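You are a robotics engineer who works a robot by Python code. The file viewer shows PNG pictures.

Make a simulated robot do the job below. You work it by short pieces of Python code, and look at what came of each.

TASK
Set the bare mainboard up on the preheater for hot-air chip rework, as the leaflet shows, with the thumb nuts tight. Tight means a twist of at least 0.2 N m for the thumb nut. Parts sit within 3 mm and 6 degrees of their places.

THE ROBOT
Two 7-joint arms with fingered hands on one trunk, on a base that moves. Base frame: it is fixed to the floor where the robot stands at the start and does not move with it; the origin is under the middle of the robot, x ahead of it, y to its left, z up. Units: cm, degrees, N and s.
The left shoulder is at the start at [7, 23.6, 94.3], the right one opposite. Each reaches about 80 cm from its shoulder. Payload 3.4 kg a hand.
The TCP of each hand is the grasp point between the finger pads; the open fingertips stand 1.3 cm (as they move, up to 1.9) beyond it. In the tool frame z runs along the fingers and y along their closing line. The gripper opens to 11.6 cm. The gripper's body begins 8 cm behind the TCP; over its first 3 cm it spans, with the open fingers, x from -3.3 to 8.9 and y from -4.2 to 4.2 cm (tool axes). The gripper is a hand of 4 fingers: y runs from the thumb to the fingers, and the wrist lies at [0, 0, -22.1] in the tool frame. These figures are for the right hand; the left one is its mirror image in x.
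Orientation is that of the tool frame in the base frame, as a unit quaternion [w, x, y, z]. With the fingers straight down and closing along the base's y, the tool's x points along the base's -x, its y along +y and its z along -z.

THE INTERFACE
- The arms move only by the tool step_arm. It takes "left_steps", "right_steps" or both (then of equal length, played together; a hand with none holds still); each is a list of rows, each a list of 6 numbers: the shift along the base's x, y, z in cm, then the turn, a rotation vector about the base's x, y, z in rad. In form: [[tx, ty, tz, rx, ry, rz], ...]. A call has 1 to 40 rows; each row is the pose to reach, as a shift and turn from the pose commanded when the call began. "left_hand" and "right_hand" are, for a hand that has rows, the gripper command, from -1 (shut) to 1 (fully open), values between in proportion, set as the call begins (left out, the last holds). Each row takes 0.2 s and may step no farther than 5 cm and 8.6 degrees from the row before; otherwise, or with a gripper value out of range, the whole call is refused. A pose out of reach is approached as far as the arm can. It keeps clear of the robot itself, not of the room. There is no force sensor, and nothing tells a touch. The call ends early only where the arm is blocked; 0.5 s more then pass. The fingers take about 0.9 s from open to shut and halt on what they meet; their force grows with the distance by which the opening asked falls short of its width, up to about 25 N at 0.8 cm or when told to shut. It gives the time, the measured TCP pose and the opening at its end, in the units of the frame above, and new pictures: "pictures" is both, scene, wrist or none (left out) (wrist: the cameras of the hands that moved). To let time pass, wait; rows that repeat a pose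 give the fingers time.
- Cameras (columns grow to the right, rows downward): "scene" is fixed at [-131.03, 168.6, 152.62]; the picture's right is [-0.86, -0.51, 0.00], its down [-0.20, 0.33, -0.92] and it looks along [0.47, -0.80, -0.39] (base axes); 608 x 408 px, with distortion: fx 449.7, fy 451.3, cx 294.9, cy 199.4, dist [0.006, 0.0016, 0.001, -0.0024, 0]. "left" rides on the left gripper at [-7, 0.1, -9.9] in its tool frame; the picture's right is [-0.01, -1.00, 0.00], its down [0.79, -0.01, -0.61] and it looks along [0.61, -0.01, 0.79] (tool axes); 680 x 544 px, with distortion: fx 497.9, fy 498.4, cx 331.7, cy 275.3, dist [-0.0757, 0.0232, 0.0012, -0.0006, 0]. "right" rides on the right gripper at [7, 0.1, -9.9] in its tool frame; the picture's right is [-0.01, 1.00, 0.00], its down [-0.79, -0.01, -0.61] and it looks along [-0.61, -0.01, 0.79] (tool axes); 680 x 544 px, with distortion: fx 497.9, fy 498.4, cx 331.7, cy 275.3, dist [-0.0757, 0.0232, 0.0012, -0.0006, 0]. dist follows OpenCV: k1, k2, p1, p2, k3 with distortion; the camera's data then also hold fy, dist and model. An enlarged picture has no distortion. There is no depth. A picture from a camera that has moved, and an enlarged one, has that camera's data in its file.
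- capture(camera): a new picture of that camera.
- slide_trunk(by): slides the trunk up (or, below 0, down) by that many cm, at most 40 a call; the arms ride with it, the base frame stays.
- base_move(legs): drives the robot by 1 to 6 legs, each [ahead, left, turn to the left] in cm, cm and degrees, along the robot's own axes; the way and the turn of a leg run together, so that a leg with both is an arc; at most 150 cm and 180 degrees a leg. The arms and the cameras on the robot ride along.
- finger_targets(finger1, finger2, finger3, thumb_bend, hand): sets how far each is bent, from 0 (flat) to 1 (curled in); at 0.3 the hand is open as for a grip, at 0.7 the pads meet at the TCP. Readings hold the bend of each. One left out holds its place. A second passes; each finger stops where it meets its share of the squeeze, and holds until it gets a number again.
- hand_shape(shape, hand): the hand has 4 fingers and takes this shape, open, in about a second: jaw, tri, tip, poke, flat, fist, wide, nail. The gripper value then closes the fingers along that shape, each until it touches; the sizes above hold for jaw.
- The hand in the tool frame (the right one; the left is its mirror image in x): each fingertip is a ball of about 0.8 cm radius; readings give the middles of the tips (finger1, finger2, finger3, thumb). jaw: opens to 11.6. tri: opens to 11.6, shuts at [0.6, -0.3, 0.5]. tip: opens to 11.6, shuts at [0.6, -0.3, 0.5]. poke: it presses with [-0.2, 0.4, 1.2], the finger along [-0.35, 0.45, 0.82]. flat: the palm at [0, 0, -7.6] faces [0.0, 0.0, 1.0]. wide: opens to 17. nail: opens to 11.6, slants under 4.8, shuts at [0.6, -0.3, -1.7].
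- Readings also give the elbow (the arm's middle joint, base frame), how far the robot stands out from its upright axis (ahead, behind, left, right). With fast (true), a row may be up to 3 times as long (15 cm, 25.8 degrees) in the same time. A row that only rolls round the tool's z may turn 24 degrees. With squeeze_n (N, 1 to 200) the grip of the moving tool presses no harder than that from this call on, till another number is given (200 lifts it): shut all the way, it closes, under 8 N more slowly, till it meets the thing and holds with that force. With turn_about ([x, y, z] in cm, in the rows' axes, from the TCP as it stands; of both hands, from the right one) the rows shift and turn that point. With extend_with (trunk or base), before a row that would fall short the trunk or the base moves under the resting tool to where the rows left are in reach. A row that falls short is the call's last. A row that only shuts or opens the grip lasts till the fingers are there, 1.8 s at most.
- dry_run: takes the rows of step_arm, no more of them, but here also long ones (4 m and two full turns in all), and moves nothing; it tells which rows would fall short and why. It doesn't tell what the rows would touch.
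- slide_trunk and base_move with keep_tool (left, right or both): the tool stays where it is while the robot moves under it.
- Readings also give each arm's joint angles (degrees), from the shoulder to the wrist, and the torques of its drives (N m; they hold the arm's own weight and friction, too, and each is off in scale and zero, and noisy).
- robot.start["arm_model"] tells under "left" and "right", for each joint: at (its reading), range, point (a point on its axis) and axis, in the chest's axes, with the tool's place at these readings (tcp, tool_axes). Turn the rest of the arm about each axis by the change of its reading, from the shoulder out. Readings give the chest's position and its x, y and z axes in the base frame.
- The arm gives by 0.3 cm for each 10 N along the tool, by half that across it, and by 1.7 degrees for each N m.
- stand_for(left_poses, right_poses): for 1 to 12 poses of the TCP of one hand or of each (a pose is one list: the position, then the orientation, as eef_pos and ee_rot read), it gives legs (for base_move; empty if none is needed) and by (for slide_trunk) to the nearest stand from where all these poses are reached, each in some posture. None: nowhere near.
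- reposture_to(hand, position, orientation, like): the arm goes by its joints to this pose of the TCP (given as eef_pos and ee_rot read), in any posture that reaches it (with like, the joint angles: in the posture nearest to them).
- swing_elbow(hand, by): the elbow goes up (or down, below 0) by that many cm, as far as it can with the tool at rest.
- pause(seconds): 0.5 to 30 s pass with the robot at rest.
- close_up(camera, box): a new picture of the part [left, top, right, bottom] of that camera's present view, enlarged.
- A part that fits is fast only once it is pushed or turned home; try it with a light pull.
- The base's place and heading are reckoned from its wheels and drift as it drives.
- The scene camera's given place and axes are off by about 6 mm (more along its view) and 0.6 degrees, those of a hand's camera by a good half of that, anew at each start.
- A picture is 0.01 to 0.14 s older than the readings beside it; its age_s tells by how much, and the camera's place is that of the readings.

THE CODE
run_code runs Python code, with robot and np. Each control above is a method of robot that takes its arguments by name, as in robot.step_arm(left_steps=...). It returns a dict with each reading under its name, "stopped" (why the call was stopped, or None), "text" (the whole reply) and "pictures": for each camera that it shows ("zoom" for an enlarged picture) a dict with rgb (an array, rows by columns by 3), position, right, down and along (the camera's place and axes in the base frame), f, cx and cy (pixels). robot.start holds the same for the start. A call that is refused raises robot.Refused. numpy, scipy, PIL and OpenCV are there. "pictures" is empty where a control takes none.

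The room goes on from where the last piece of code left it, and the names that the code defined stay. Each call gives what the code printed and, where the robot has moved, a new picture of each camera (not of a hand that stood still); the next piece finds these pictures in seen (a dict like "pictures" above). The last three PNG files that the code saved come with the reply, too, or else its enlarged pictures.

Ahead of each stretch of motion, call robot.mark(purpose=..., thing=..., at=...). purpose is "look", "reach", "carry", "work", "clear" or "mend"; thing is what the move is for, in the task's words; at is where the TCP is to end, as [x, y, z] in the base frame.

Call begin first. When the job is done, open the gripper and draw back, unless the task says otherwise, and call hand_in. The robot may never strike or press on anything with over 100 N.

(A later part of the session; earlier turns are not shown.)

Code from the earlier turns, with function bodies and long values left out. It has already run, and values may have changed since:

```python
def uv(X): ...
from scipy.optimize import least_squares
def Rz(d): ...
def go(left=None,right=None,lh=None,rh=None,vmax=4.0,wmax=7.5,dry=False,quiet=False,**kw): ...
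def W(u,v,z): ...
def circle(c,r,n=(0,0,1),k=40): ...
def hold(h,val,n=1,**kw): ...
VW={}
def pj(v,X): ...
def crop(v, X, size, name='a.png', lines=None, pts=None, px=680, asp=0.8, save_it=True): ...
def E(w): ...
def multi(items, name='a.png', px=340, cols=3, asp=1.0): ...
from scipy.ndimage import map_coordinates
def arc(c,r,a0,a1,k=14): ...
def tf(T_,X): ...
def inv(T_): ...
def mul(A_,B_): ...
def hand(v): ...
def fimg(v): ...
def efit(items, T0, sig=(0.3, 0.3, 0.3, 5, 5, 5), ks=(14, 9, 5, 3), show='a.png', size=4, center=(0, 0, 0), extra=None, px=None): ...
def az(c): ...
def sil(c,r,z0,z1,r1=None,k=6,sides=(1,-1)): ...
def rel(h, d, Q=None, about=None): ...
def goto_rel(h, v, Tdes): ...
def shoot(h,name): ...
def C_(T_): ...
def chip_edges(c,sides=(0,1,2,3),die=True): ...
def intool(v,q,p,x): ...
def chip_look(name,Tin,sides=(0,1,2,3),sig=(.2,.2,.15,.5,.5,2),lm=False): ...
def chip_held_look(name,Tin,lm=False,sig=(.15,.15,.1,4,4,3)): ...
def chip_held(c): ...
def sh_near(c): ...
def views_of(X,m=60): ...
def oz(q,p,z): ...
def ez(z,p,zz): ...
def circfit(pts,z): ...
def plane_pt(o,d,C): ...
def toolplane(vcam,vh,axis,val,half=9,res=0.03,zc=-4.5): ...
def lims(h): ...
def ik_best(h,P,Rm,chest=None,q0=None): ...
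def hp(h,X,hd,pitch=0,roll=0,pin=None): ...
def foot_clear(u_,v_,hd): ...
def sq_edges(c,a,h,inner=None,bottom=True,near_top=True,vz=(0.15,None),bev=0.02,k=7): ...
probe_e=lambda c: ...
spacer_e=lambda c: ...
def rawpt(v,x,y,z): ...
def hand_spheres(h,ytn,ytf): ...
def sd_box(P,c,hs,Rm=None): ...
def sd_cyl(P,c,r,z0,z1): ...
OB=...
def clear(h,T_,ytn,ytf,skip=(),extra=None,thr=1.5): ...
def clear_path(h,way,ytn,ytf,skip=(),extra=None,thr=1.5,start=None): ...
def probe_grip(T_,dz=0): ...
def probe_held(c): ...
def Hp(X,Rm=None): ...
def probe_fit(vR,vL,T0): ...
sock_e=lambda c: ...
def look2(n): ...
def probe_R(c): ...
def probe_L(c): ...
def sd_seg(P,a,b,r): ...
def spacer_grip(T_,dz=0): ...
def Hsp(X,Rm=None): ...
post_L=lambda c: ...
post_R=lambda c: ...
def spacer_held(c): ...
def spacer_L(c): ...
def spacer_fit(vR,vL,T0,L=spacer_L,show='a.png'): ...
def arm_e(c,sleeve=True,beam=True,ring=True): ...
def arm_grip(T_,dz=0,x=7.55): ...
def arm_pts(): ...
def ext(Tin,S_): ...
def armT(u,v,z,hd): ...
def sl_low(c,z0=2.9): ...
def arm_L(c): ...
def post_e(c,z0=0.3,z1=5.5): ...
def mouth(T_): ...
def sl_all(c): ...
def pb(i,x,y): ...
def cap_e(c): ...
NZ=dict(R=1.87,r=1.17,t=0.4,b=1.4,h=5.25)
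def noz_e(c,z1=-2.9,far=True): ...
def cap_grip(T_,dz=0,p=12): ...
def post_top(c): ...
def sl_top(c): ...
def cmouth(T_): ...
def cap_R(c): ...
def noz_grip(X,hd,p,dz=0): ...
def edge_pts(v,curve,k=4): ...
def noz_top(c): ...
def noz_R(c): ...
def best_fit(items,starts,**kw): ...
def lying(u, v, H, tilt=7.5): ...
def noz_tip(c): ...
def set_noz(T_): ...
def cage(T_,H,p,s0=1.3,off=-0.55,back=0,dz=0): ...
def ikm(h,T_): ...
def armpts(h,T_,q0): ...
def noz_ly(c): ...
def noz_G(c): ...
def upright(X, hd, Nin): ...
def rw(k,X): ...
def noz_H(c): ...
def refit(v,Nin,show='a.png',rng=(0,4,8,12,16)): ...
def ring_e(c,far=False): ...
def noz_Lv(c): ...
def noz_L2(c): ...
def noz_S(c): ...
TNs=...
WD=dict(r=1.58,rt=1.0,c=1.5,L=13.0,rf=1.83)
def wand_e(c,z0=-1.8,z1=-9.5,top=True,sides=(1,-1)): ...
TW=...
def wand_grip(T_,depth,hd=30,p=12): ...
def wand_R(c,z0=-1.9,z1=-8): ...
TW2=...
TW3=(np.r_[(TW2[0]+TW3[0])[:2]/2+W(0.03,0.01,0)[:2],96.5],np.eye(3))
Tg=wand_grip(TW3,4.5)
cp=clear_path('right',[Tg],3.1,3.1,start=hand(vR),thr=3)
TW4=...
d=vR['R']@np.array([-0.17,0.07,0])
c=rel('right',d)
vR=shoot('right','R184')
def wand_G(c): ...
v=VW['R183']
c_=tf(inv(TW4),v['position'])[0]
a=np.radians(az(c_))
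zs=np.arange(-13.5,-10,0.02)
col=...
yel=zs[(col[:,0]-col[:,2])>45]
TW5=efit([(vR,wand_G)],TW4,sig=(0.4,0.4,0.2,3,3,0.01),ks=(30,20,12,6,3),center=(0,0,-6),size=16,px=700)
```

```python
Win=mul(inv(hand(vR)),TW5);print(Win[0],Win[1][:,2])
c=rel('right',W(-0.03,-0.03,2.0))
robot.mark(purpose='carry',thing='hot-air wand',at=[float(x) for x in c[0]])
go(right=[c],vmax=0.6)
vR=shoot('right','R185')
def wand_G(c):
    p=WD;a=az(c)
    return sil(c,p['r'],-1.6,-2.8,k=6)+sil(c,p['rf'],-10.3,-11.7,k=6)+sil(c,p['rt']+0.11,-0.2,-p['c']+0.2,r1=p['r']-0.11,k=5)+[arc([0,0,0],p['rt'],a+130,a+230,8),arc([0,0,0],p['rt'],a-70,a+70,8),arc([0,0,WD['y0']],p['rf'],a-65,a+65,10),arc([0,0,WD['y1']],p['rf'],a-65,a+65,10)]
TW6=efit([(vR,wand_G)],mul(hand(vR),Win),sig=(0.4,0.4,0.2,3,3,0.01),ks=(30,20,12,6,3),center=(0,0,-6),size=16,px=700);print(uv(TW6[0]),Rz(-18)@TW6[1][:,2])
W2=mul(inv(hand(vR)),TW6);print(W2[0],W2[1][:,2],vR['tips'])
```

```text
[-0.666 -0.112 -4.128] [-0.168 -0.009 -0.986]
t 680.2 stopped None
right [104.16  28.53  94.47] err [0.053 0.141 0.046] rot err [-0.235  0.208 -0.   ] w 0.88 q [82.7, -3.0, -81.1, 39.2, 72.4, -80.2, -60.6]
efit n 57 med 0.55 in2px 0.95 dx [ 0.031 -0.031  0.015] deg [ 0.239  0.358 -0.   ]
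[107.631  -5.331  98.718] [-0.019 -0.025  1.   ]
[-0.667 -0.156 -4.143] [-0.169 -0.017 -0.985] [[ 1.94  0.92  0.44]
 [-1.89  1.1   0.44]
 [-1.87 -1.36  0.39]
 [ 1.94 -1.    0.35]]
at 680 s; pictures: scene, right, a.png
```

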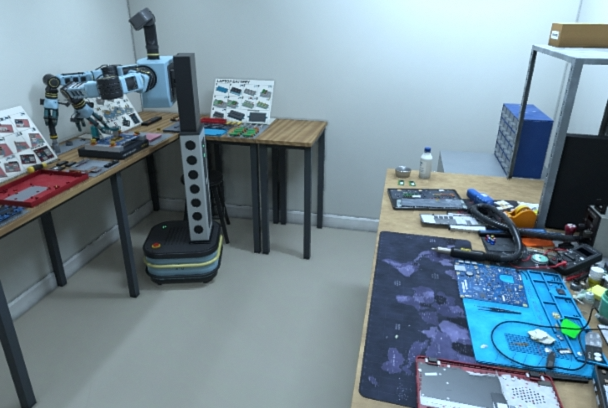

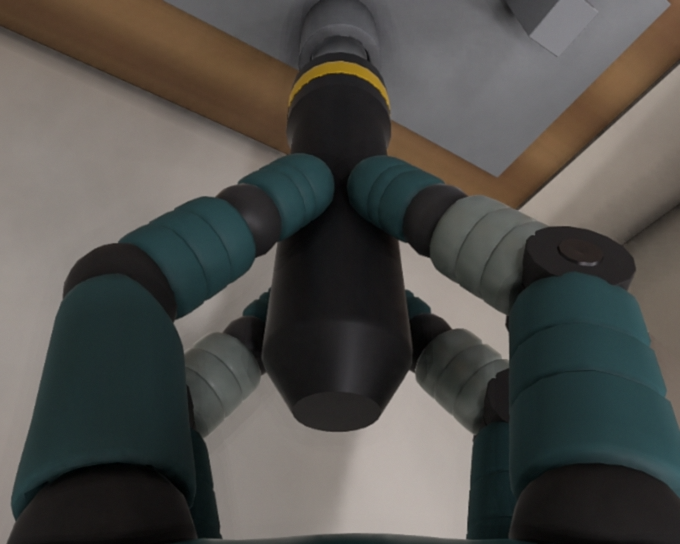

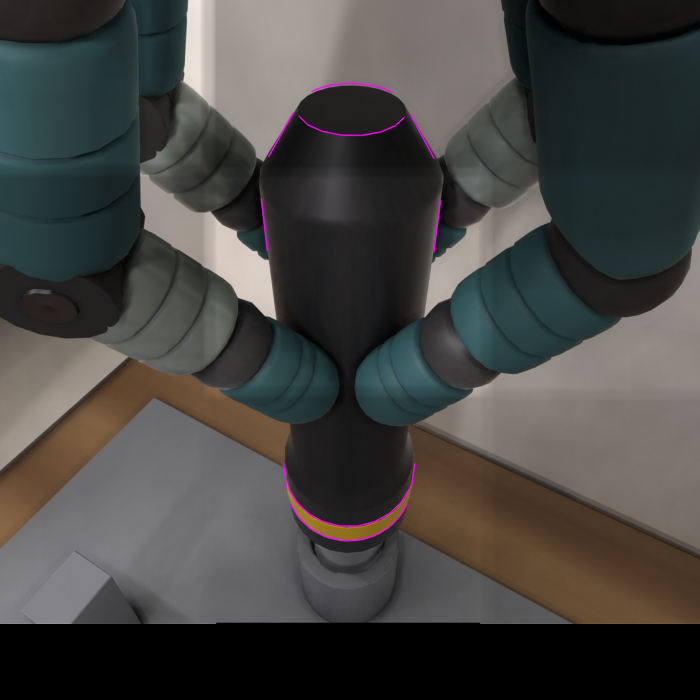

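```python
Win=W2
wand_pts=np.array([(0,0,z,1.62) for z in np.linspace(-1.5,-9,6)]+[(0,0,-11.2,1.85),(0,0,-13.5,1.2),(0,0,-15.3,1.2)])
OB['wholder']=lambda P:sd_cyl(P,np.array([107.85,-5.0]),1.8,80,83.4)
T1=(vR['P']+[0,0,2.6],vR['R'])
ways=[T1,upright(W(103,-8,106),30,Win),upright(W(91,-14.5,111.5),30,Win)]
more=[upright(W(79,-13,112.3),30,Win),upright(W(71.78,-7.38,111.5),30,Win),upright(W(71.78,-7.38,106.7),30,Win)]
cp=clear_path('right',ways+more,1.0,1.25,skip=('wand',),extra=ext(Win,wand_pts),start=hand(vR),thr=3);print(cp)
cs=[goto_rel('right',vR,w) for w in ways]
r=go(right=cs+[goto_rel('right',vR,w) for w in more],dry=True)
if 'every row' in r['text'] and min(min(o.values(),default=9) for o in cp[1:5])>0.8:
    robot.mark(purpose='carry',thing='hot-air wand',at=[float(x) for x in goto_rel('right',vR,more[1])[0]])
    go(right=cs,vmax=1.8)
    vR=shoot('right','R186')
    TW7=efit([(vR,wand_G)],mul(hand(vR),Win),sig=(0.4,0.4,0.2,3,3,0.01),ks=(30,20,12,6,3),center=(0,0,-6),size=16,px=700);print(uv(TW7[0]),Rz(-18)@TW7[1][:,2])
    W2=mul(inv(hand(vR)),TW7);print(W2[0],W2[1][:,2],vR['tips'])
```

```text
[{'wall': 2.41, 'table': 2.13, 'wholder': -1.17}, {'wall': 2.41, 'wholder': 1.43}, {}, {}, {'arm': 1.58, 'nozzle': 1.25}, {'nozzle': -2.6, 'arm': -1.77, 'shield': 1.95}]
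13 rows every row is in reach
right fingertips at the last pose, as now bent (base frame): [[68.8, 14.5, 101.7], [71.2, 17.3, 102.4], [72.9, 15.7, 102.4], [70.2, 13.2, 101.9]]
t 683.6 stopped None
right [ 91.17  14.41 107.14] err [ 0.046  0.036 -0.072] rot err [ 0.145 -0.193 -0.001] w 0.89 q [91.1, 26.8, -74.7, 106.5, 85.4, -101.7, -24.5]
efit n 55 med 0.61 in2px 0.93 dx [-0.108 -0.114  0.023] deg [ 1.351 -1.226 -0.   ]
[ 90.709 -14.593 111.437] [-0.035 -0.02   0.999]
[-0.517 -0.156 -4.194] [-0.138 -0.017 -0.99 ] [[ 1.86  0.88  0.22]
 [-1.91  0.98  0.4 ]
 [-1.87 -1.36  0.39]
 [ 1.94 -1.    0.35]]
at 684 s; pictures: scene, right, a.png
```

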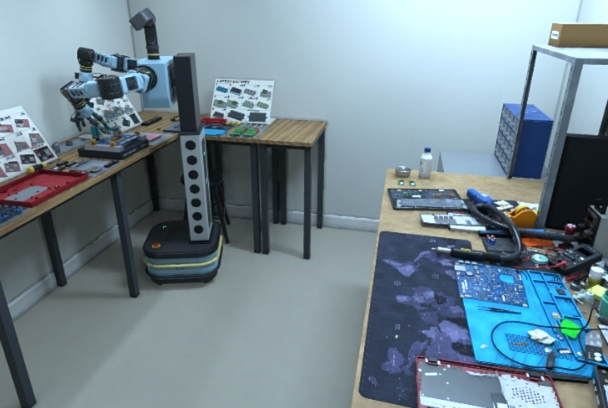

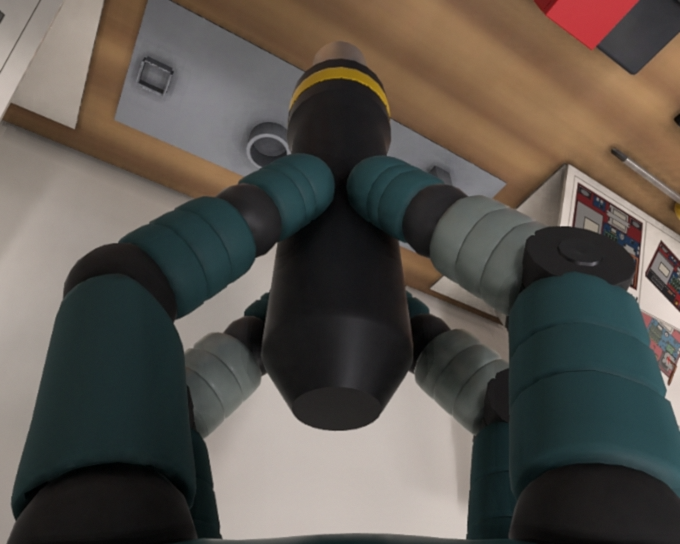

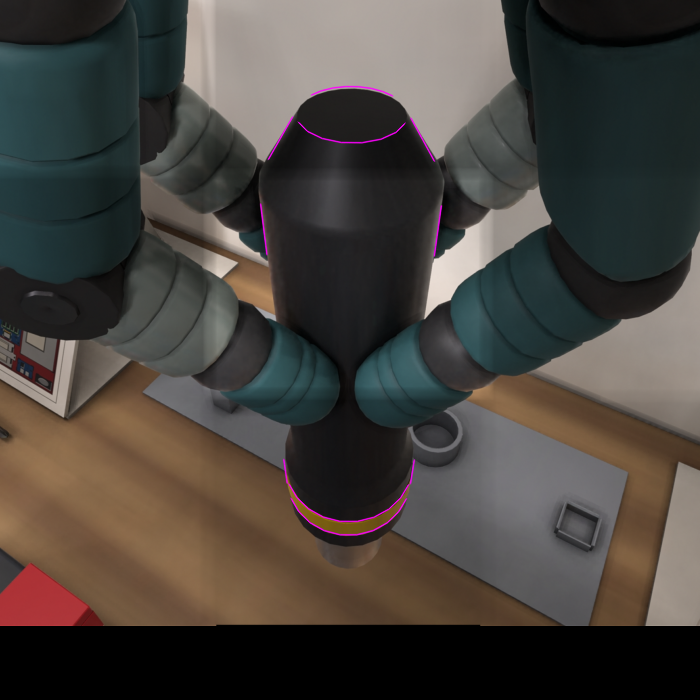

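```python
Win=W2
ways=[upright(W(79,-13,112.2),30,Win),upright(W(71.78,-7.38,111.5),30,Win)]
cs=[goto_rel('right',vR,w) for w in ways]
robot.mark(purpose='carry',thing='hot-air wand',at=[float(x) for x in cs[-1][0]])
go(right=cs,vmax=1.9)
vR,vL=look2(187)
Tw=efit([(vR,wand_G)],mul(hand(vR),Win),sig=(0.4,0.4,0.2,3,3,0.01),ks=(30,20,12,6,3),show=None);print(uv(Tw[0]),Rz(-18)@Tw[1][:,2],uv(tf(Tw,[0,0,-16.4])[0]))
multi([(vL,W(71.8,-7.35,97),12,[tf(Tw,circle([0,0,z],r)) for z,r in ((WD['y0'],1.83),(WD['y1'],1.83),(-13.2,1.15),(-16.4,1.0))]),(vR,W(71.8,-7.35,97),12)],'a.png',px=750);
```

```text
t 686.5 stopped None
right [ 70.64  15.13 107.31] err [-0.136 -0.069  0.039] rot err [-0.035 -0.034 -0.032] w 0.85 q [102.5, 1.8, -80.0, 112.3, 97.9, -96.9, 8.9]
R187 n 13 med 0.28 out 0 d_est [ 0.134  0.057 -0.07 ] [ 0.033 -0.136 -0.   ] d_cmd [-0.002  0.001 -0.026] [-0.027 -0.251 -0.011]
L187 n 30 med 0.16 out 0 d_est [ 0.062  0.027 -0.136] [0.019 0.028 0.137] d_cmd [ 0.087  0.127 -0.082] [ 0.097 -0.081  0.11 ]
efit n 55 med 0.51 in2px 0.95 dx [-0.05  -0.108  0.002] deg [ 1.291 -0.621 -0.   ]
[ 71.743  -7.524 111.529] [-0.018 -0.016  1.   ] [72.04  -7.261 95.134]
at 687 s; pictures: scene, right, a.png
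```

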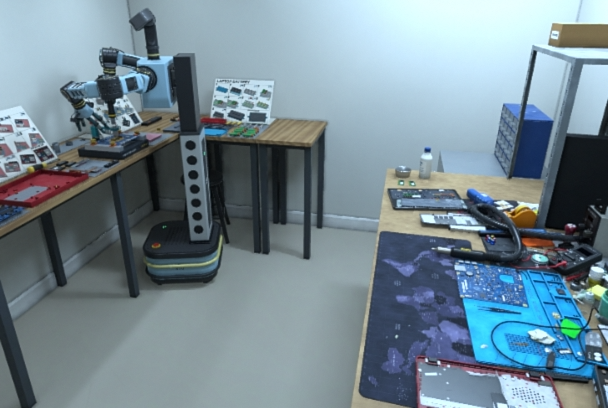

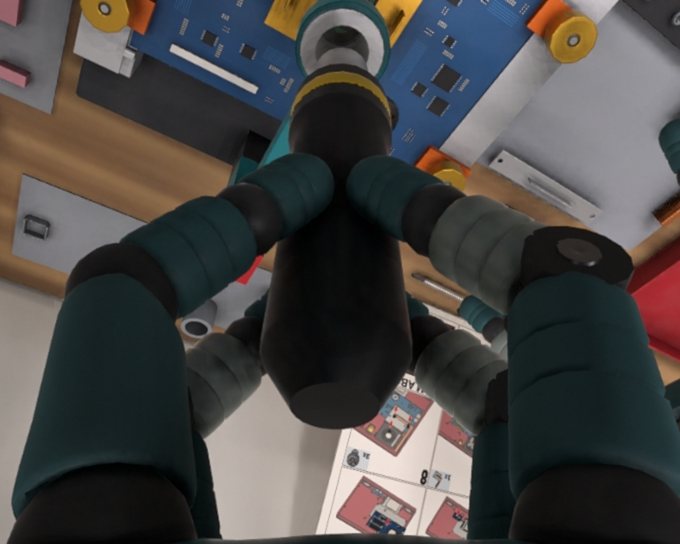

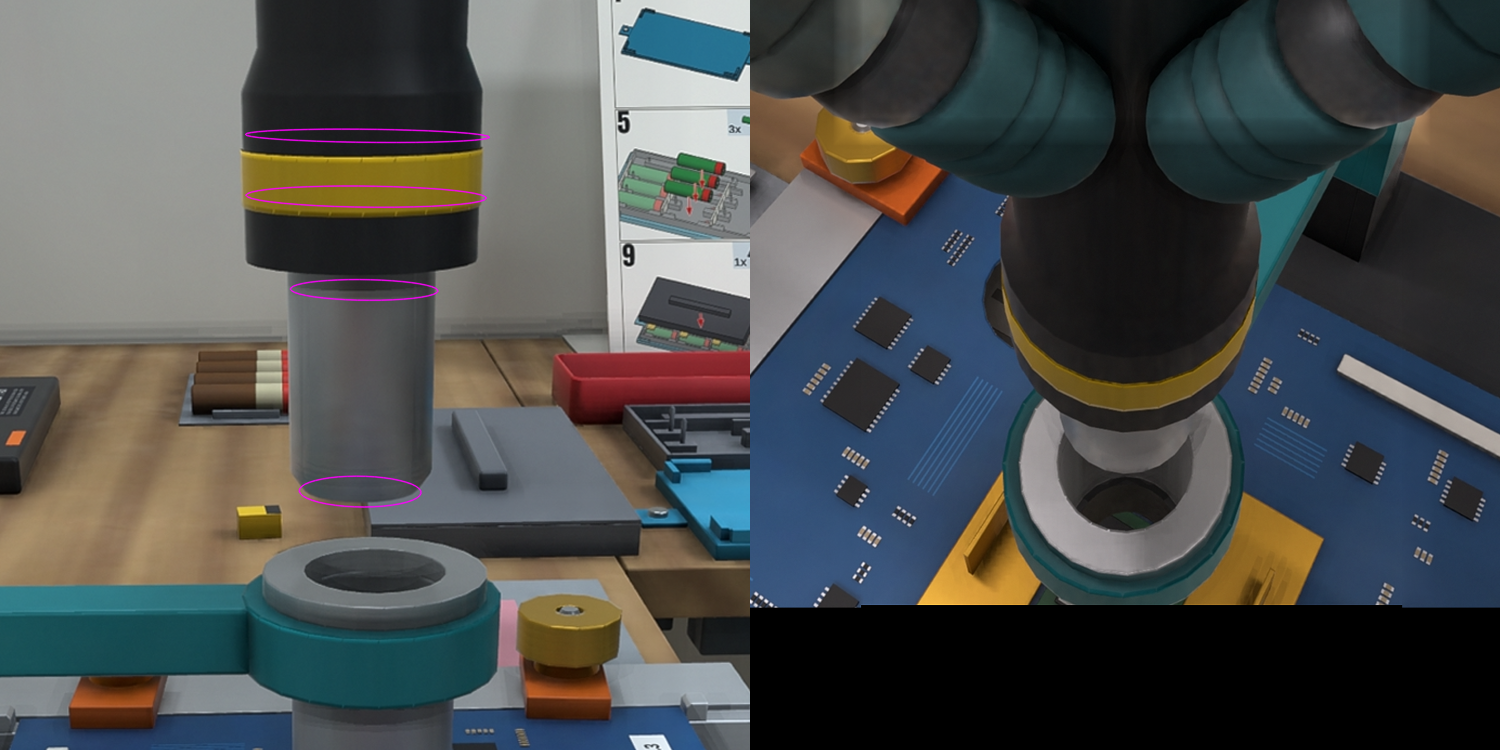

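```python
WD.update(rp=1.13,L=16.35,fb=-12.8,rf=1.82)
def wand_L(c,tip=True):
    p=WD;a=az(c)
    cs=sil(c,p['rf'],-10.5,-12.5,k=8)+[arc([0,0,p['fb']],1.78,a-60,a+60,8)]
    if tip: cs+=sil(c,p['rp'],-13.2,tip if tip is not True else -15.9,k=12)
    return cs
def wand_R2(c,tip=True):
    p=WD;a=az(c)
    cs=sil(c,p['r'],-1.6,-2.8,k=6)+sil(c,p['rf'],-10.5,-11.9,k=8)+sil(c,p['rt']+0.11,-0.2,-p['c']+0.2,r1=p['r']-0.11,k=5)+[arc([0,0,0],p['rt'],a+130,a+230,8),arc([0,0,0],p['rt'],a-70,a+70,8)]
    if tip: cs+=[arc([0,0,-16.15],p['rp'],a-75,a-45,4),arc([0,0,-16.15],p['rp'],a+45,a+75,4)]
    return cs
def wtip(T_): return (tf(T_,[0,0,-WD['L']])[0],T_[1])
Tw=efit([(vL,wand_L),(vR,wand_R2)],Tw,sig=(0.4,0.4,0.3,3,3,0.01),ks=(14,8,5,3),center=(0,0,-14),size=8,px=700)
print(uv(Tw[0]),Rz(-18)@Tw[1][:,2],uv(wtip(Tw)[0]))
def noz_T(c):
    p=NZ;a=az(c);return [arc([0,0,0],p['r'],a-85,a+85,14),arc([0,0,0],p['R'],a-85,a+85,14)]
TN2=efit([(vL,noz_S),(vR,noz_T)],TNs,sig=(0.2,0.2,0.1,1,1,0.01),ks=(10,6,3),size=6,px=500,show='b.png');print(uv(TN2[0]),Rz(-18)@TN2[1][:,2])
```

```text
efit n 86 med 0.90 in2px 0.78 dx [-0.013 -0.016  0.019] deg [ 0.277 -0.157  0.   ]
[ 71.726  -7.535 111.548] [-0.022 -0.02   1.   ] [72.089 -7.212 95.205]
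efit n 93 med 0.51 in2px 0.95 dx [-0.002 -0.004 -0.001] deg [-0.198  0.121  0.   ]
[71.771 -7.396 93.721] [-0.006  0.003  1.   ]
at 687 s; pictures: a.png, b.png
```

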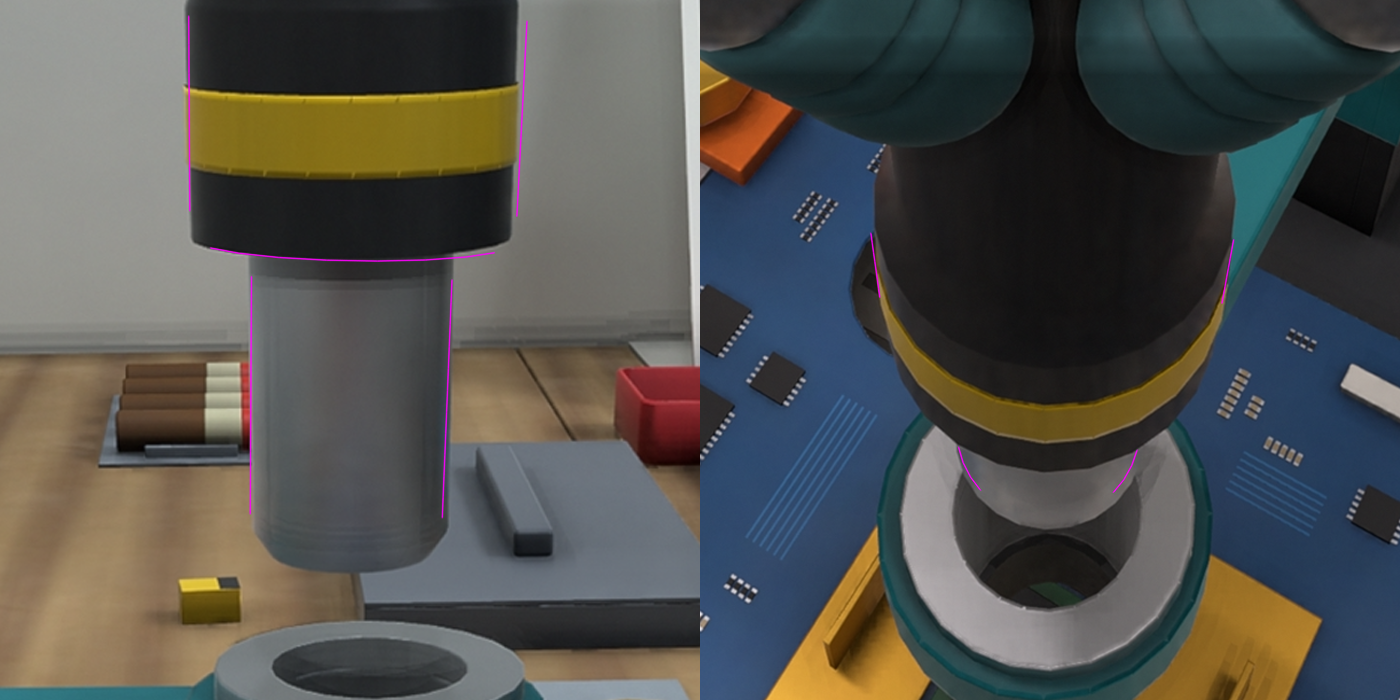

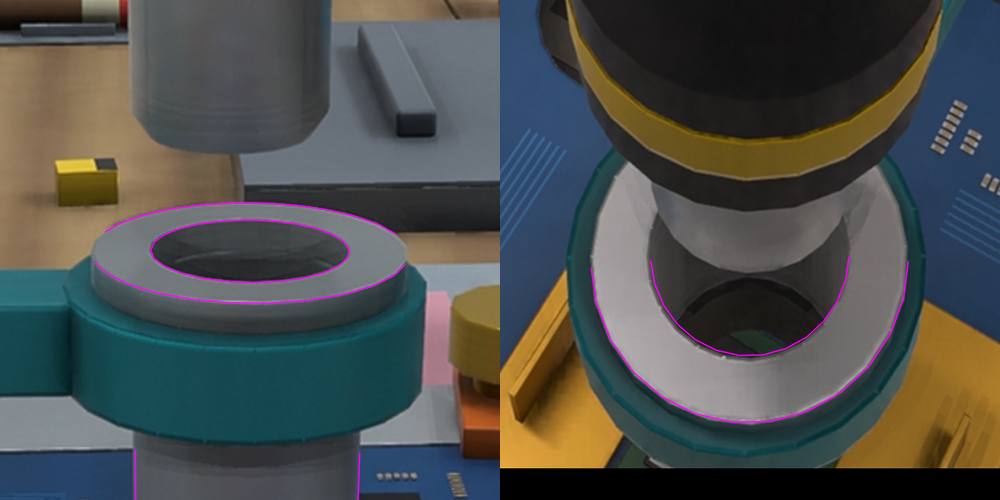

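```python
def midline(v,T_,levels,k=22):
    im=fimg(v);c=tf(inv(T_),v['position'])[0];rays=[]
    for z,r in levels:
        ds=[]
        for s_ in sil(c,r,z+0.15,z-0.15,k=3):
            p=pj(v,tf(T_,s_));t=p[2]-p[0];t/=np.linalg.norm(t);n=np.array([-t[1],t[0]]);s=np.arange(-k,k+.01,0.5)
            g=sum(np.stack([map_coordinates(im[...,ch],(p[1]+t*dt+n*s[:,None])[:,::-1].T,order=1) for ch in range(3)],-1) for dt in (-4,-2,0,2,4))
            g=np.linalg.norm(g[2:]-g[:-2],axis=1);s=s[1:-1];j=(g*np.exp(-0.5*(s/k)**2)).argmax();q=p[1]+n*s[j]
            d=v['along']+(q[0]-v['cx'])/v['f']*v['right']+(q[1]-v['cy'])/v['f']*v['down'];ds.append(d/np.linalg.norm(d))
        m=ds[0]+ds[1];rays.append(m/np.linalg.norm(m))
    return np.array(rays)
def axis_fit(T0,obs):
    def TT(x): return (T0[0]+np.r_[x[:2],0],E(np.r_[x[2:],0])@T0[1])
    R_=[(v,midline(v,T0,lv)) for v,lv in obs]
    def er(x):
        T_=TT(x);o=[]
        for v,rs in R_:
            n=np.cross(T_[1][:,2],T_[0]-v['position']);n/=np.linalg.norm(n);o.append(rs@n*v['f'])
        return np.concatenate(o)
    s=least_squares(er,np.zeros(4),loss='cauchy',f_scale=1.0);print('res',er(s.x).round(1));return TT(s.x)
LVL=[(z,1.82) for z in (-10.5,-10.9,-11.5,-12.3,-12.5)]+[(z,1.13) for z in (-13.2,-13.6,-14,-14.4,-14.8,-15.2,-15.6)]+[(z,1.6) for z in (-8.2,-8.7,-9.2)]
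LVR=[(z,1.62) for z in (-1.6,-2.0,-2.4,-2.8)]+[(z,1.82) for z in (-10.6,-11.0,-11.5,-11.9)]
Tw2=axis_fit(Tw,[(vL,LVL),(vR,LVR)])
print(uv(Tw2[0]),Rz(-18)@Tw2[1][:,2],uv(wtip(Tw2)[0]))
multi([(v,tf(Tw2,[0,0,z])[0],s,[tf(Tw2,c) for c in f(tf(inv(Tw2),v['position'])[0])]) for v,f,z,s in ((vL,wand_L,-13,9),(vR,wand_R2,-7,14))],'a.png',px=700);
```

```text
res [-0.1 -0.  -0.2  0.  -0.2 -0.3 -0.6  0.6  3.   2.9  0.5 -0.8 -0.   0.2  0.1  0.1  0.2 -0.  -3.4 -1.8 -0.6  0.6  1.8]
[ 72.016  -7.378 111.548] [-0.001 -0.008  1.   ] [72.032 -7.255 95.198]
at 687 s; pictures: a.png
```

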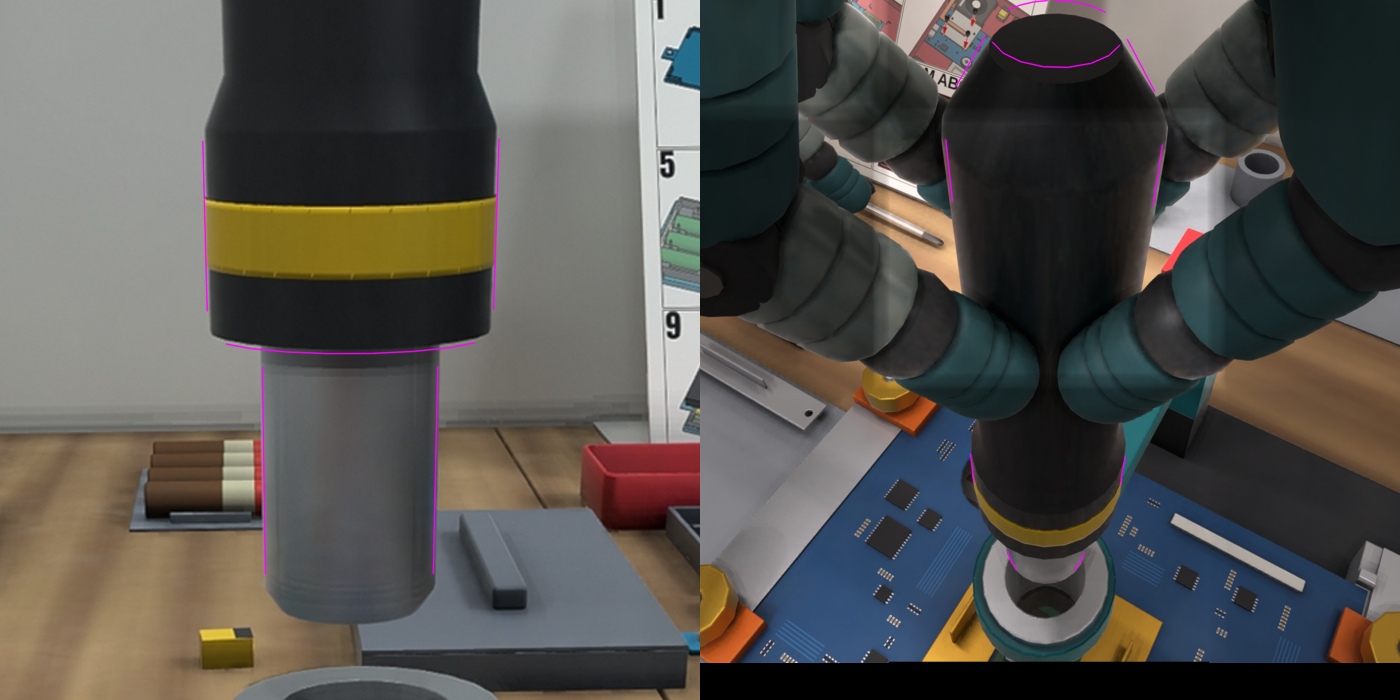

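```python
Win=mul(inv(hand(vR)),Tw2)
Tt=(W(71.77,-7.395,94.15),np.eye(3));Tm=wtip(Tw2)
a_=np.cross(Tm[1][:,2],[0,0,1])
c=rel('right',(Tt[0]-Tm[0])*[0.9,0.9,1],E(a_*0.7),Tm[0])
robot.mark(purpose='carry',thing='hot-air wand into the nozzle',at=[float(x) for x in c[0]])
go(right=[c],vmax=0.45)
vR,vL=look2(188)
LVL=[(z,1.79) for z in (-10.5,-10.9,-11.5,-12.2,-12.4)]+[(z,1.11) for z in (-13.2,-13.6,-14,-14.4,-14.8,-15.2,-15.6)]+[(z,1.55) for z in (-7.5,-8.2,-8.7,-9.2)]
Tw2=axis_fit(mul(hand(vR),Win),[(vL,LVL),(vR,LVR)])
print(uv(Tw2[0]),Rz(-18)@Tw2[1][:,2],uv(wtip(Tw2)[0]))
multi([(v,tf(Tw2,[0,0,z])[0],s,[tf(Tw2,c) for c in f(tf(inv(Tw2),v['position'])[0])]+[circle(TN2[0],1.19)]) for v,f,z,s in ((vL,wand_L,-15,7),(vR,wand_R2,-15,7))],'a.png',px=700);
```

```text
t 687.8 stopped None
right [ 70.54  15.03 106.25] err [-0.04  -0.038  0.027] rot err [ 0.265  0.022 -0.032] w 0.85 q [101.6, 1.8, -81.2, 113.3, 96.7, -96.0, 9.6]
R188 n 16 med 0.32 out 0 d_est [ 0.079  0.033 -0.054] [ 0.032 -0.122  0.08 ] d_cmd [ 0.015 -0.001 -0.022] [ 0.243 -0.129  0.035]
L188 n 29 med 0.17 out 0 d_est [ 0.075  0.02  -0.132] [0.017 0.022 0.136] d_cmd [ 0.072  0.141 -0.077] [ 0.092 -0.097  0.113]
res [ 0.1  0.1 -0.2  0.  -0.   8.9  8.7  0.9 -8.1  1.1 -0.6 -0.6  0.  -0.3 -0.1  0.1  0.1 -0.2  0.  -0.   8.6  1.4 -0.1 -0.5]
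[ 71.808  -7.419 110.505] [-0.001 -0.005  1.   ] [71.817 -7.335 94.155]
at 688 s; pictures: scene, right, a.png
```

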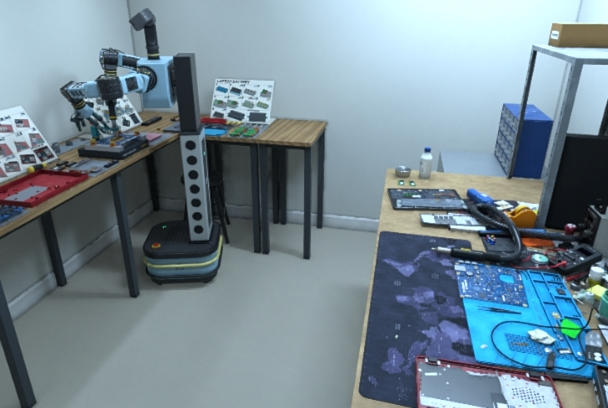

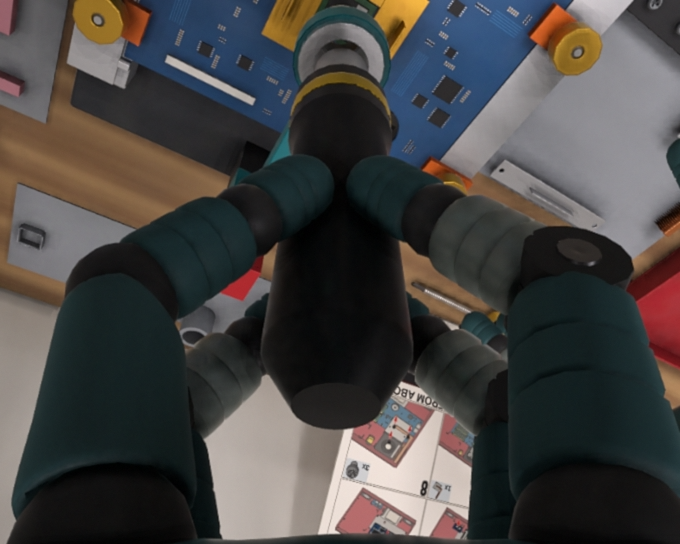

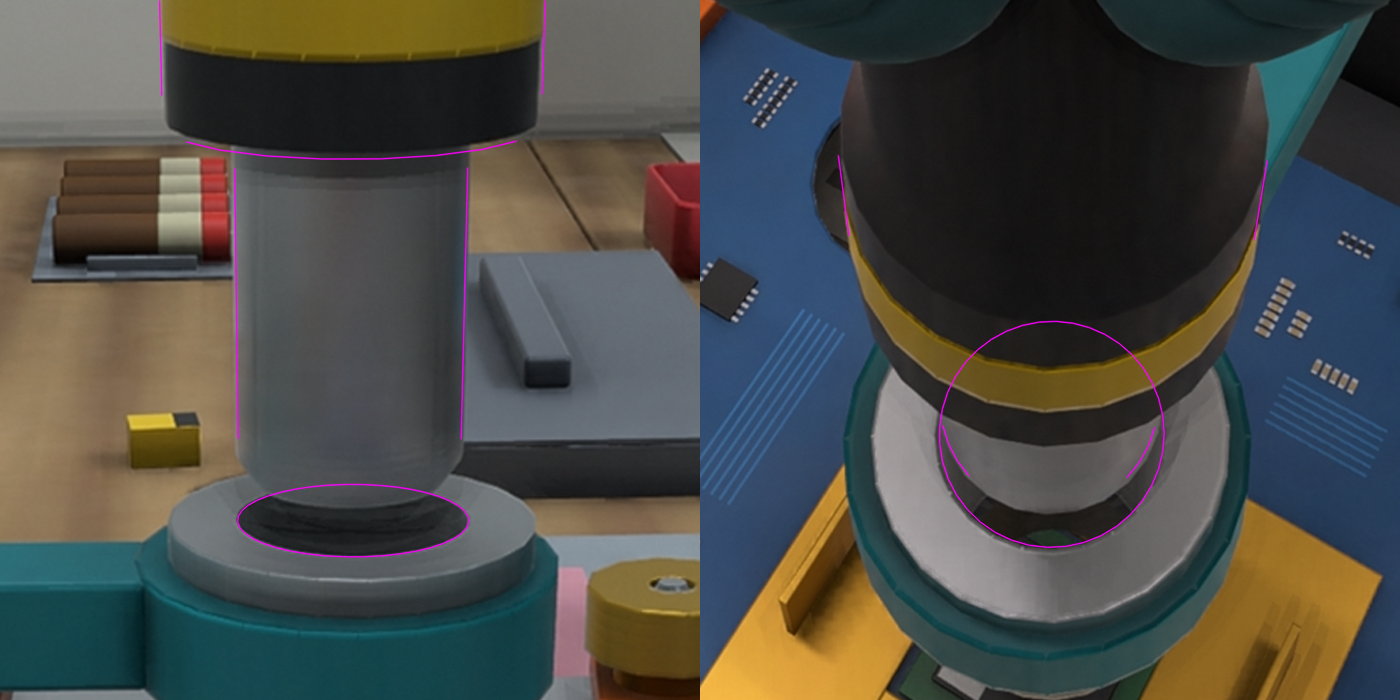

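```python
Win=mul(inv(hand(vR)),Tw2)
c1=rel('right',W(-0.03,-0.04,-0.4));c2=rel('right',W(-0.03,-0.02,-2.5))
robot.mark(purpose='carry',thing='hot-air wand into the nozzle',at=[float(x) for x in c2[0]])
go(right=[c1,c2],vmax=0.42)
vR,vL=look2(189)
LVL2=[(z,1.79) for z in (-10.5,-10.9,-11.5,-12.2,-12.4)]+[(z,1.55) for z in (-5.5,-6.5,-7.5,-8.2,-8.7,-9.2)]
Tw2=axis_fit(mul(hand(vR),Win),[(vL,LVL2),(vR,LVR)])
print(uv(Tw2[0]),Rz(-18)@Tw2[1][:,2],uv(wtip(Tw2)[0]))
multi([(v,tf(Tw2,[0,0,z])[0],s,[tf(Tw2,c) for c in f(tf(inv(Tw2),v['position'])[0])]+[circle(TN2[0],1.9)]) for v,f,z,s in ((vL,lambda c:wand_L(c,False),-14,11),(vR,wand_R2,-7,15))],'a.png',px=700);
```

```text
t 689.6 stopped None
right [ 70.64  15.03 103.7 ] err [ 0.083 -0.008 -0.023] rot err [ 0.265  0.022 -0.032] w 0.82 q [99.5, 2.1, -84.4, 114.8, 93.5, -93.8, 10.3]
R189 n 15 med 0.25 out 0 d_est [ 0.082 -0.015 -0.066] [-0.013 -0.117  0.062] d_cmd [ 0.142 -0.018 -0.074] [ 0.254 -0.115  0.035]
L189 n 29 med 0.18 out 0 d_est [ 0.075  0.017 -0.132] [0.017 0.025 0.132] d_cmd [ 0.071  0.138 -0.077] [ 0.093 -0.095  0.106]
res [-0.2  1.   0.7 -0.3 -0.3  0.2 -0.1 -0.1 -0.4  0.1 -0.2  0.1 -0.   0.  -0.2 -0.1 -0.1 -3.6  1.3]
[ 71.877  -7.449 107.952] [0.    0.004 1.   ] [71.875 -7.516 91.602]
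at 690 s; pictures: scene, right, a.png
```

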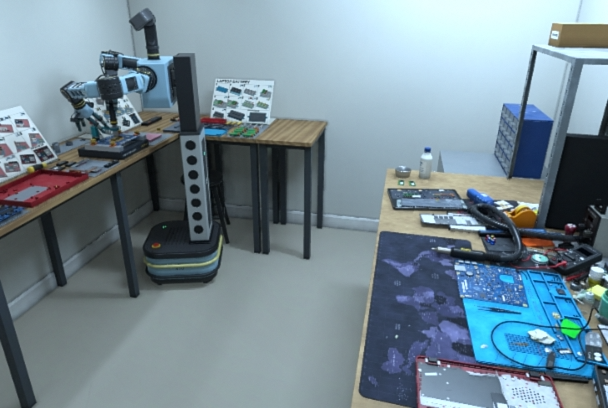

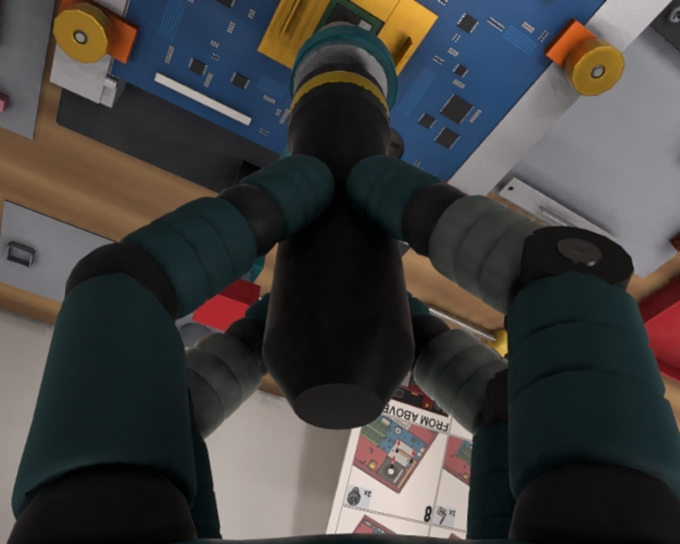

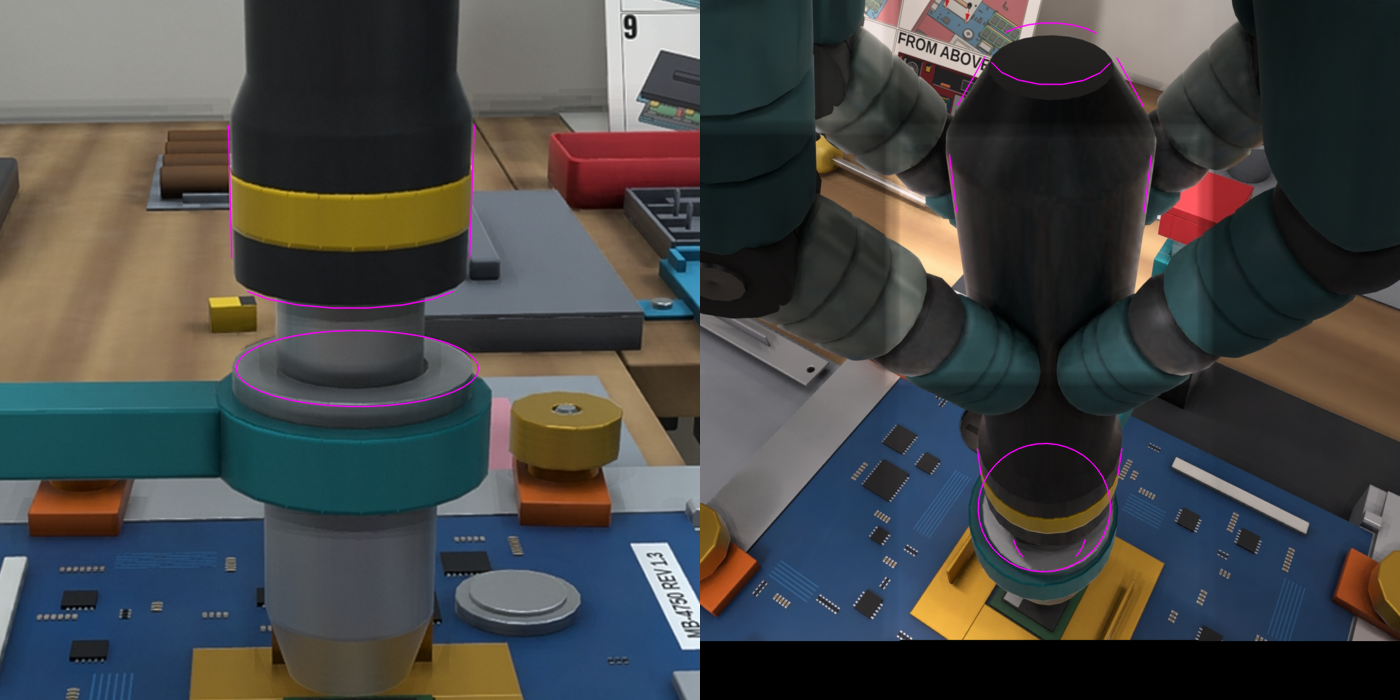

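```python
c=rel('right',W(-0.05,0.05,-1.48))
robot.mark(purpose='carry',thing='hot-air wand into the nozzle',at=[float(x) for x in c[0]])
go(right=[c],vmax=0.35)
vR,vL=look2(190)
crop(vL,W(71.8,-7.35,94),8,'a.png',px=900);
```

```text
t 691.3 stopped None
right [ 70.55  15.06 102.36] err [ 0.056 -0.009  0.117] rot err [ 0.265  0.022 -0.032] w 0.82 q [98.3, 1.9, -86.3, 115.0, 91.6, -92.5, 10.6]
R190 n 15 med 0.20 out 0 d_est [ 0.124 -0.004 -0.129] [-0.011 -0.104  0.026] d_cmd [ 0.165  0.066 -0.03 ] [ 0.237 -0.133  0.02 ]
L190 n 29 med 0.18 out 0 d_est [ 0.075  0.015 -0.132] [0.018 0.023 0.134] d_cmd [ 0.071  0.136 -0.077] [ 0.094 -0.097  0.108]
at 691 s; pictures: scene, right, a.png
```

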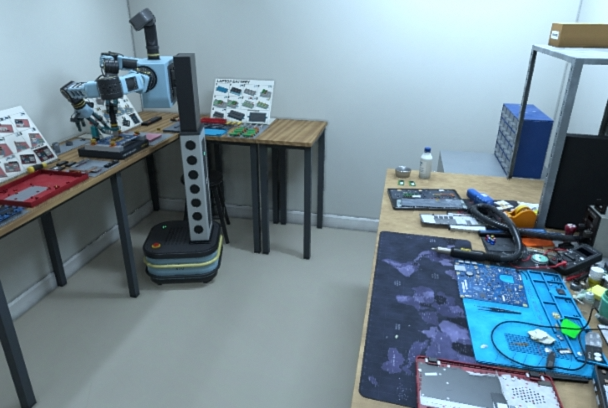

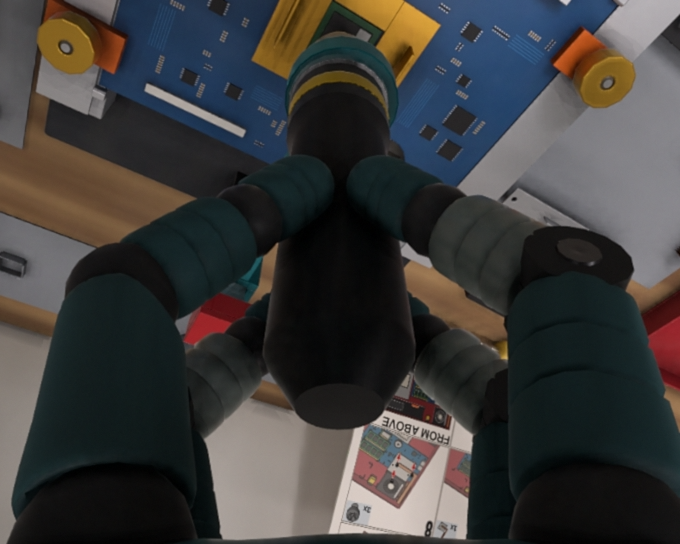

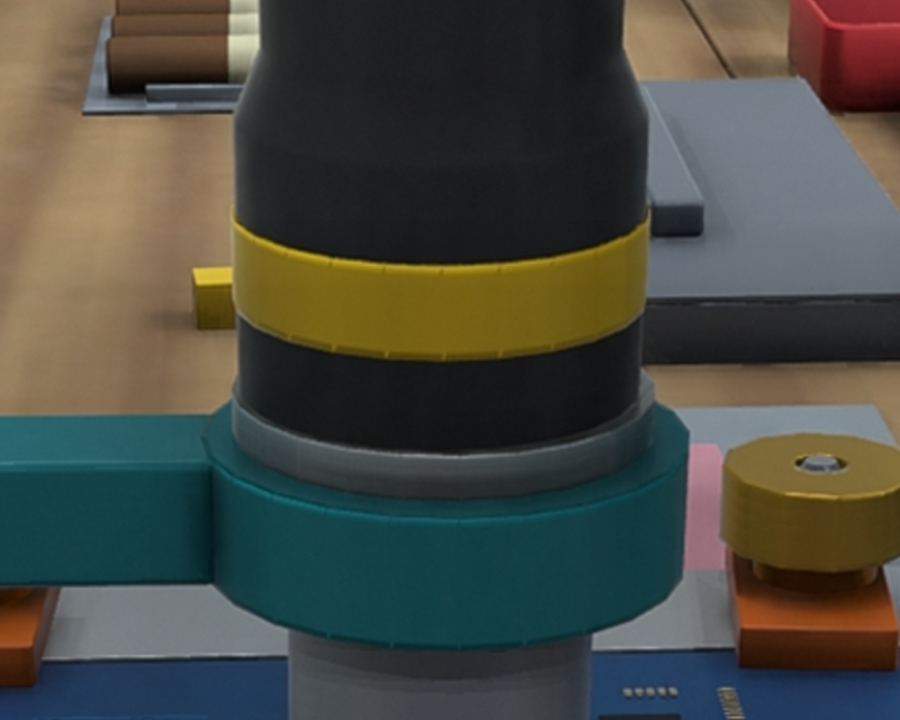

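```python
OB['wand']=lambda P:sd_cyl(P,np.array([71.82,-7.42]),1.7,93.7,106.6)
T0=hand(vR)
wr=[(T0[0]+[0,0,7],T0[1]),hp('right',(70,-16,111),50,12,pin=(0,0,0)),hp('right',(71,-27,108),78,18,pin=(0,0,0))]
wl=[hp('left',(71,18,105),-84,20,pin=(0,0,0))]
cp=clear_path('right',wr,6.6,6.6,start=T0,thr=3);print(cp,clear_path('left',wl,6.6,6.6,thr=3))
cr=[goto_rel('right',vR,wr[0])]+[C_(w) for w in wr[1:]]
r=go(right=cr,left=[C_(w) for w in wl],dry=True)
if 'every row' in r['text']:
    robot.mark(purpose='clear',thing='hot-air wand',at=[float(x) for x in cr[-1][0]])
    hold('right',1)
    go(right=cr,left=[C_(w) for w in wl],vmax=2.5,wmax=6)
    vR,vL=look2(191)
    multi([(vL,W(74,-7.4,93),32),(vR,W(74,-7.4,93),32)],'a.png',px=900)
```

```text
[{'wand': 2.39}, {}, {}] [{}]
9 rows right hand would fall short: row 7, 8, 9 (row 7: joint 4 at its end (1 is at the shoulder); short by 2.1 cm and 5.0 degrees; the last pose is in reach with the trunk moved by -10.0 cm; with extend_with the robot looks for a place from which the rows are in reach)
left fingertips at the last pose, as now bent (base frame): [[55.4, 37.9, 103.8], [56.8, 34.6, 105.1], [68.9, 39.8, 105.1], [67.6, 43.0, 103.8]]
right fingertips at the last pose, as now bent (base frame): [[75.4, -5.5, 107.0], [75.0, -1.9, 108.2], [77.2, -1.7, 108.3], [77.3, -5.3, 107.0]]
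at 691 s; pictures: scene
```

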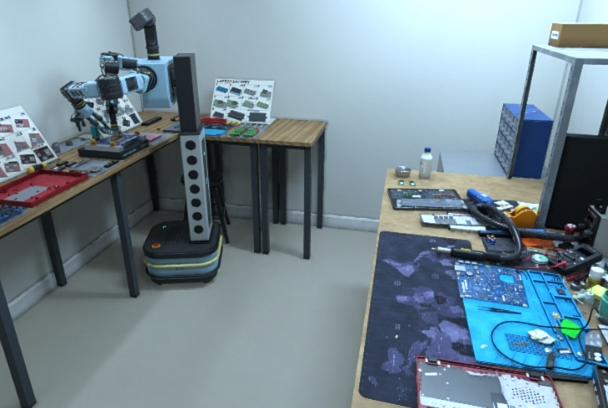

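```python
wr=[(T0[0]+[0,0,7],T0[1]),hp('right',(76,-15,110.5),62,10,pin=(0,0,0)),hp('right',(83,-25,108),105,12,pin=(0,0,0))]
cp=clear_path('right',wr,6.6,6.6,start=T0,thr=3);print(cp)
cr=[goto_rel('right',vR,wr[0])]+[C_(w) for w in wr[1:]]
r=go(right=cr,left=[C_(w) for w in wl],dry=True)
if 'every row' in r['text']:
    robot.mark(purpose='clear',thing='hot-air wand',at=[float(x) for x in cr[-1][0]])
    hold('right',1)
    go(right=cr,left=[C_(w) for w in wl],vmax=2.5,wmax=6.5)
    vR,vL=look2(191)
    multi([(vL,W(74,-7.4,93),32),(vR,W(74,-7.4,93),32)],'a.png',px=900)
```

```text
[{'wand': 2.39}, {'wand': 2.25}, {'wand': 2.92}]
12 rows every row is in reach
left fingertips at the last pose, as now bent (base frame): [[55.4, 37.9, 103.8], [56.8, 34.6, 105.1], [68.9, 39.8, 105.1], [67.6, 43.0, 103.8]]
right fingertips at the last pose, as now bent (base frame): [[87.1, 0.0, 107.2], [85.0, 3.0, 108.0], [86.9, 4.2, 108.1], [88.7, 1.0, 107.2]]
t 692.9 None w 11.54 [[1.87, 6.53, 0.51], [-1.88, 6.59, 0.44], [-2.01, -6.58, 0.53], [1.75, -6.74, 0.46]] [0.3, 0.3, 0.3, 0.22]
t 697.3 stopped None
left [ 62.07  39.15 104.81] err [ 0.002  0.138 -0.119] rot err [ 0.11  -0.083 -0.214] w 11.55 q [119.0, 93.7, -106.2, 120.8, -65.9, 95.5, 19.2]
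right [ 86.95   1.95 107.92] err [ 0.068  0.047 -0.032] rot err [0.073 0.166 0.121] w 11.58 q [82.2, 53.7, -60.2, 131.0, 104.4, -98.6, -98.9]
R191 n 25 med 0.33 out 0 d_est [ 0.127  0.02  -0.035] [-0.088 -0.006  0.033] d_cmd [0.219 0.033 0.003] [-0.043  0.226  0.175]
L191 n 29 med 0.14 out 0 d_est [ 0.133  0.01  -0.044] [ 0.082 -0.043  0.089] d_cmd [ 0.051  0.207 -0.1  ] [ 0.223 -0.132 -0.162]
at 697 s; pictures: scene, right, left, a.png
```

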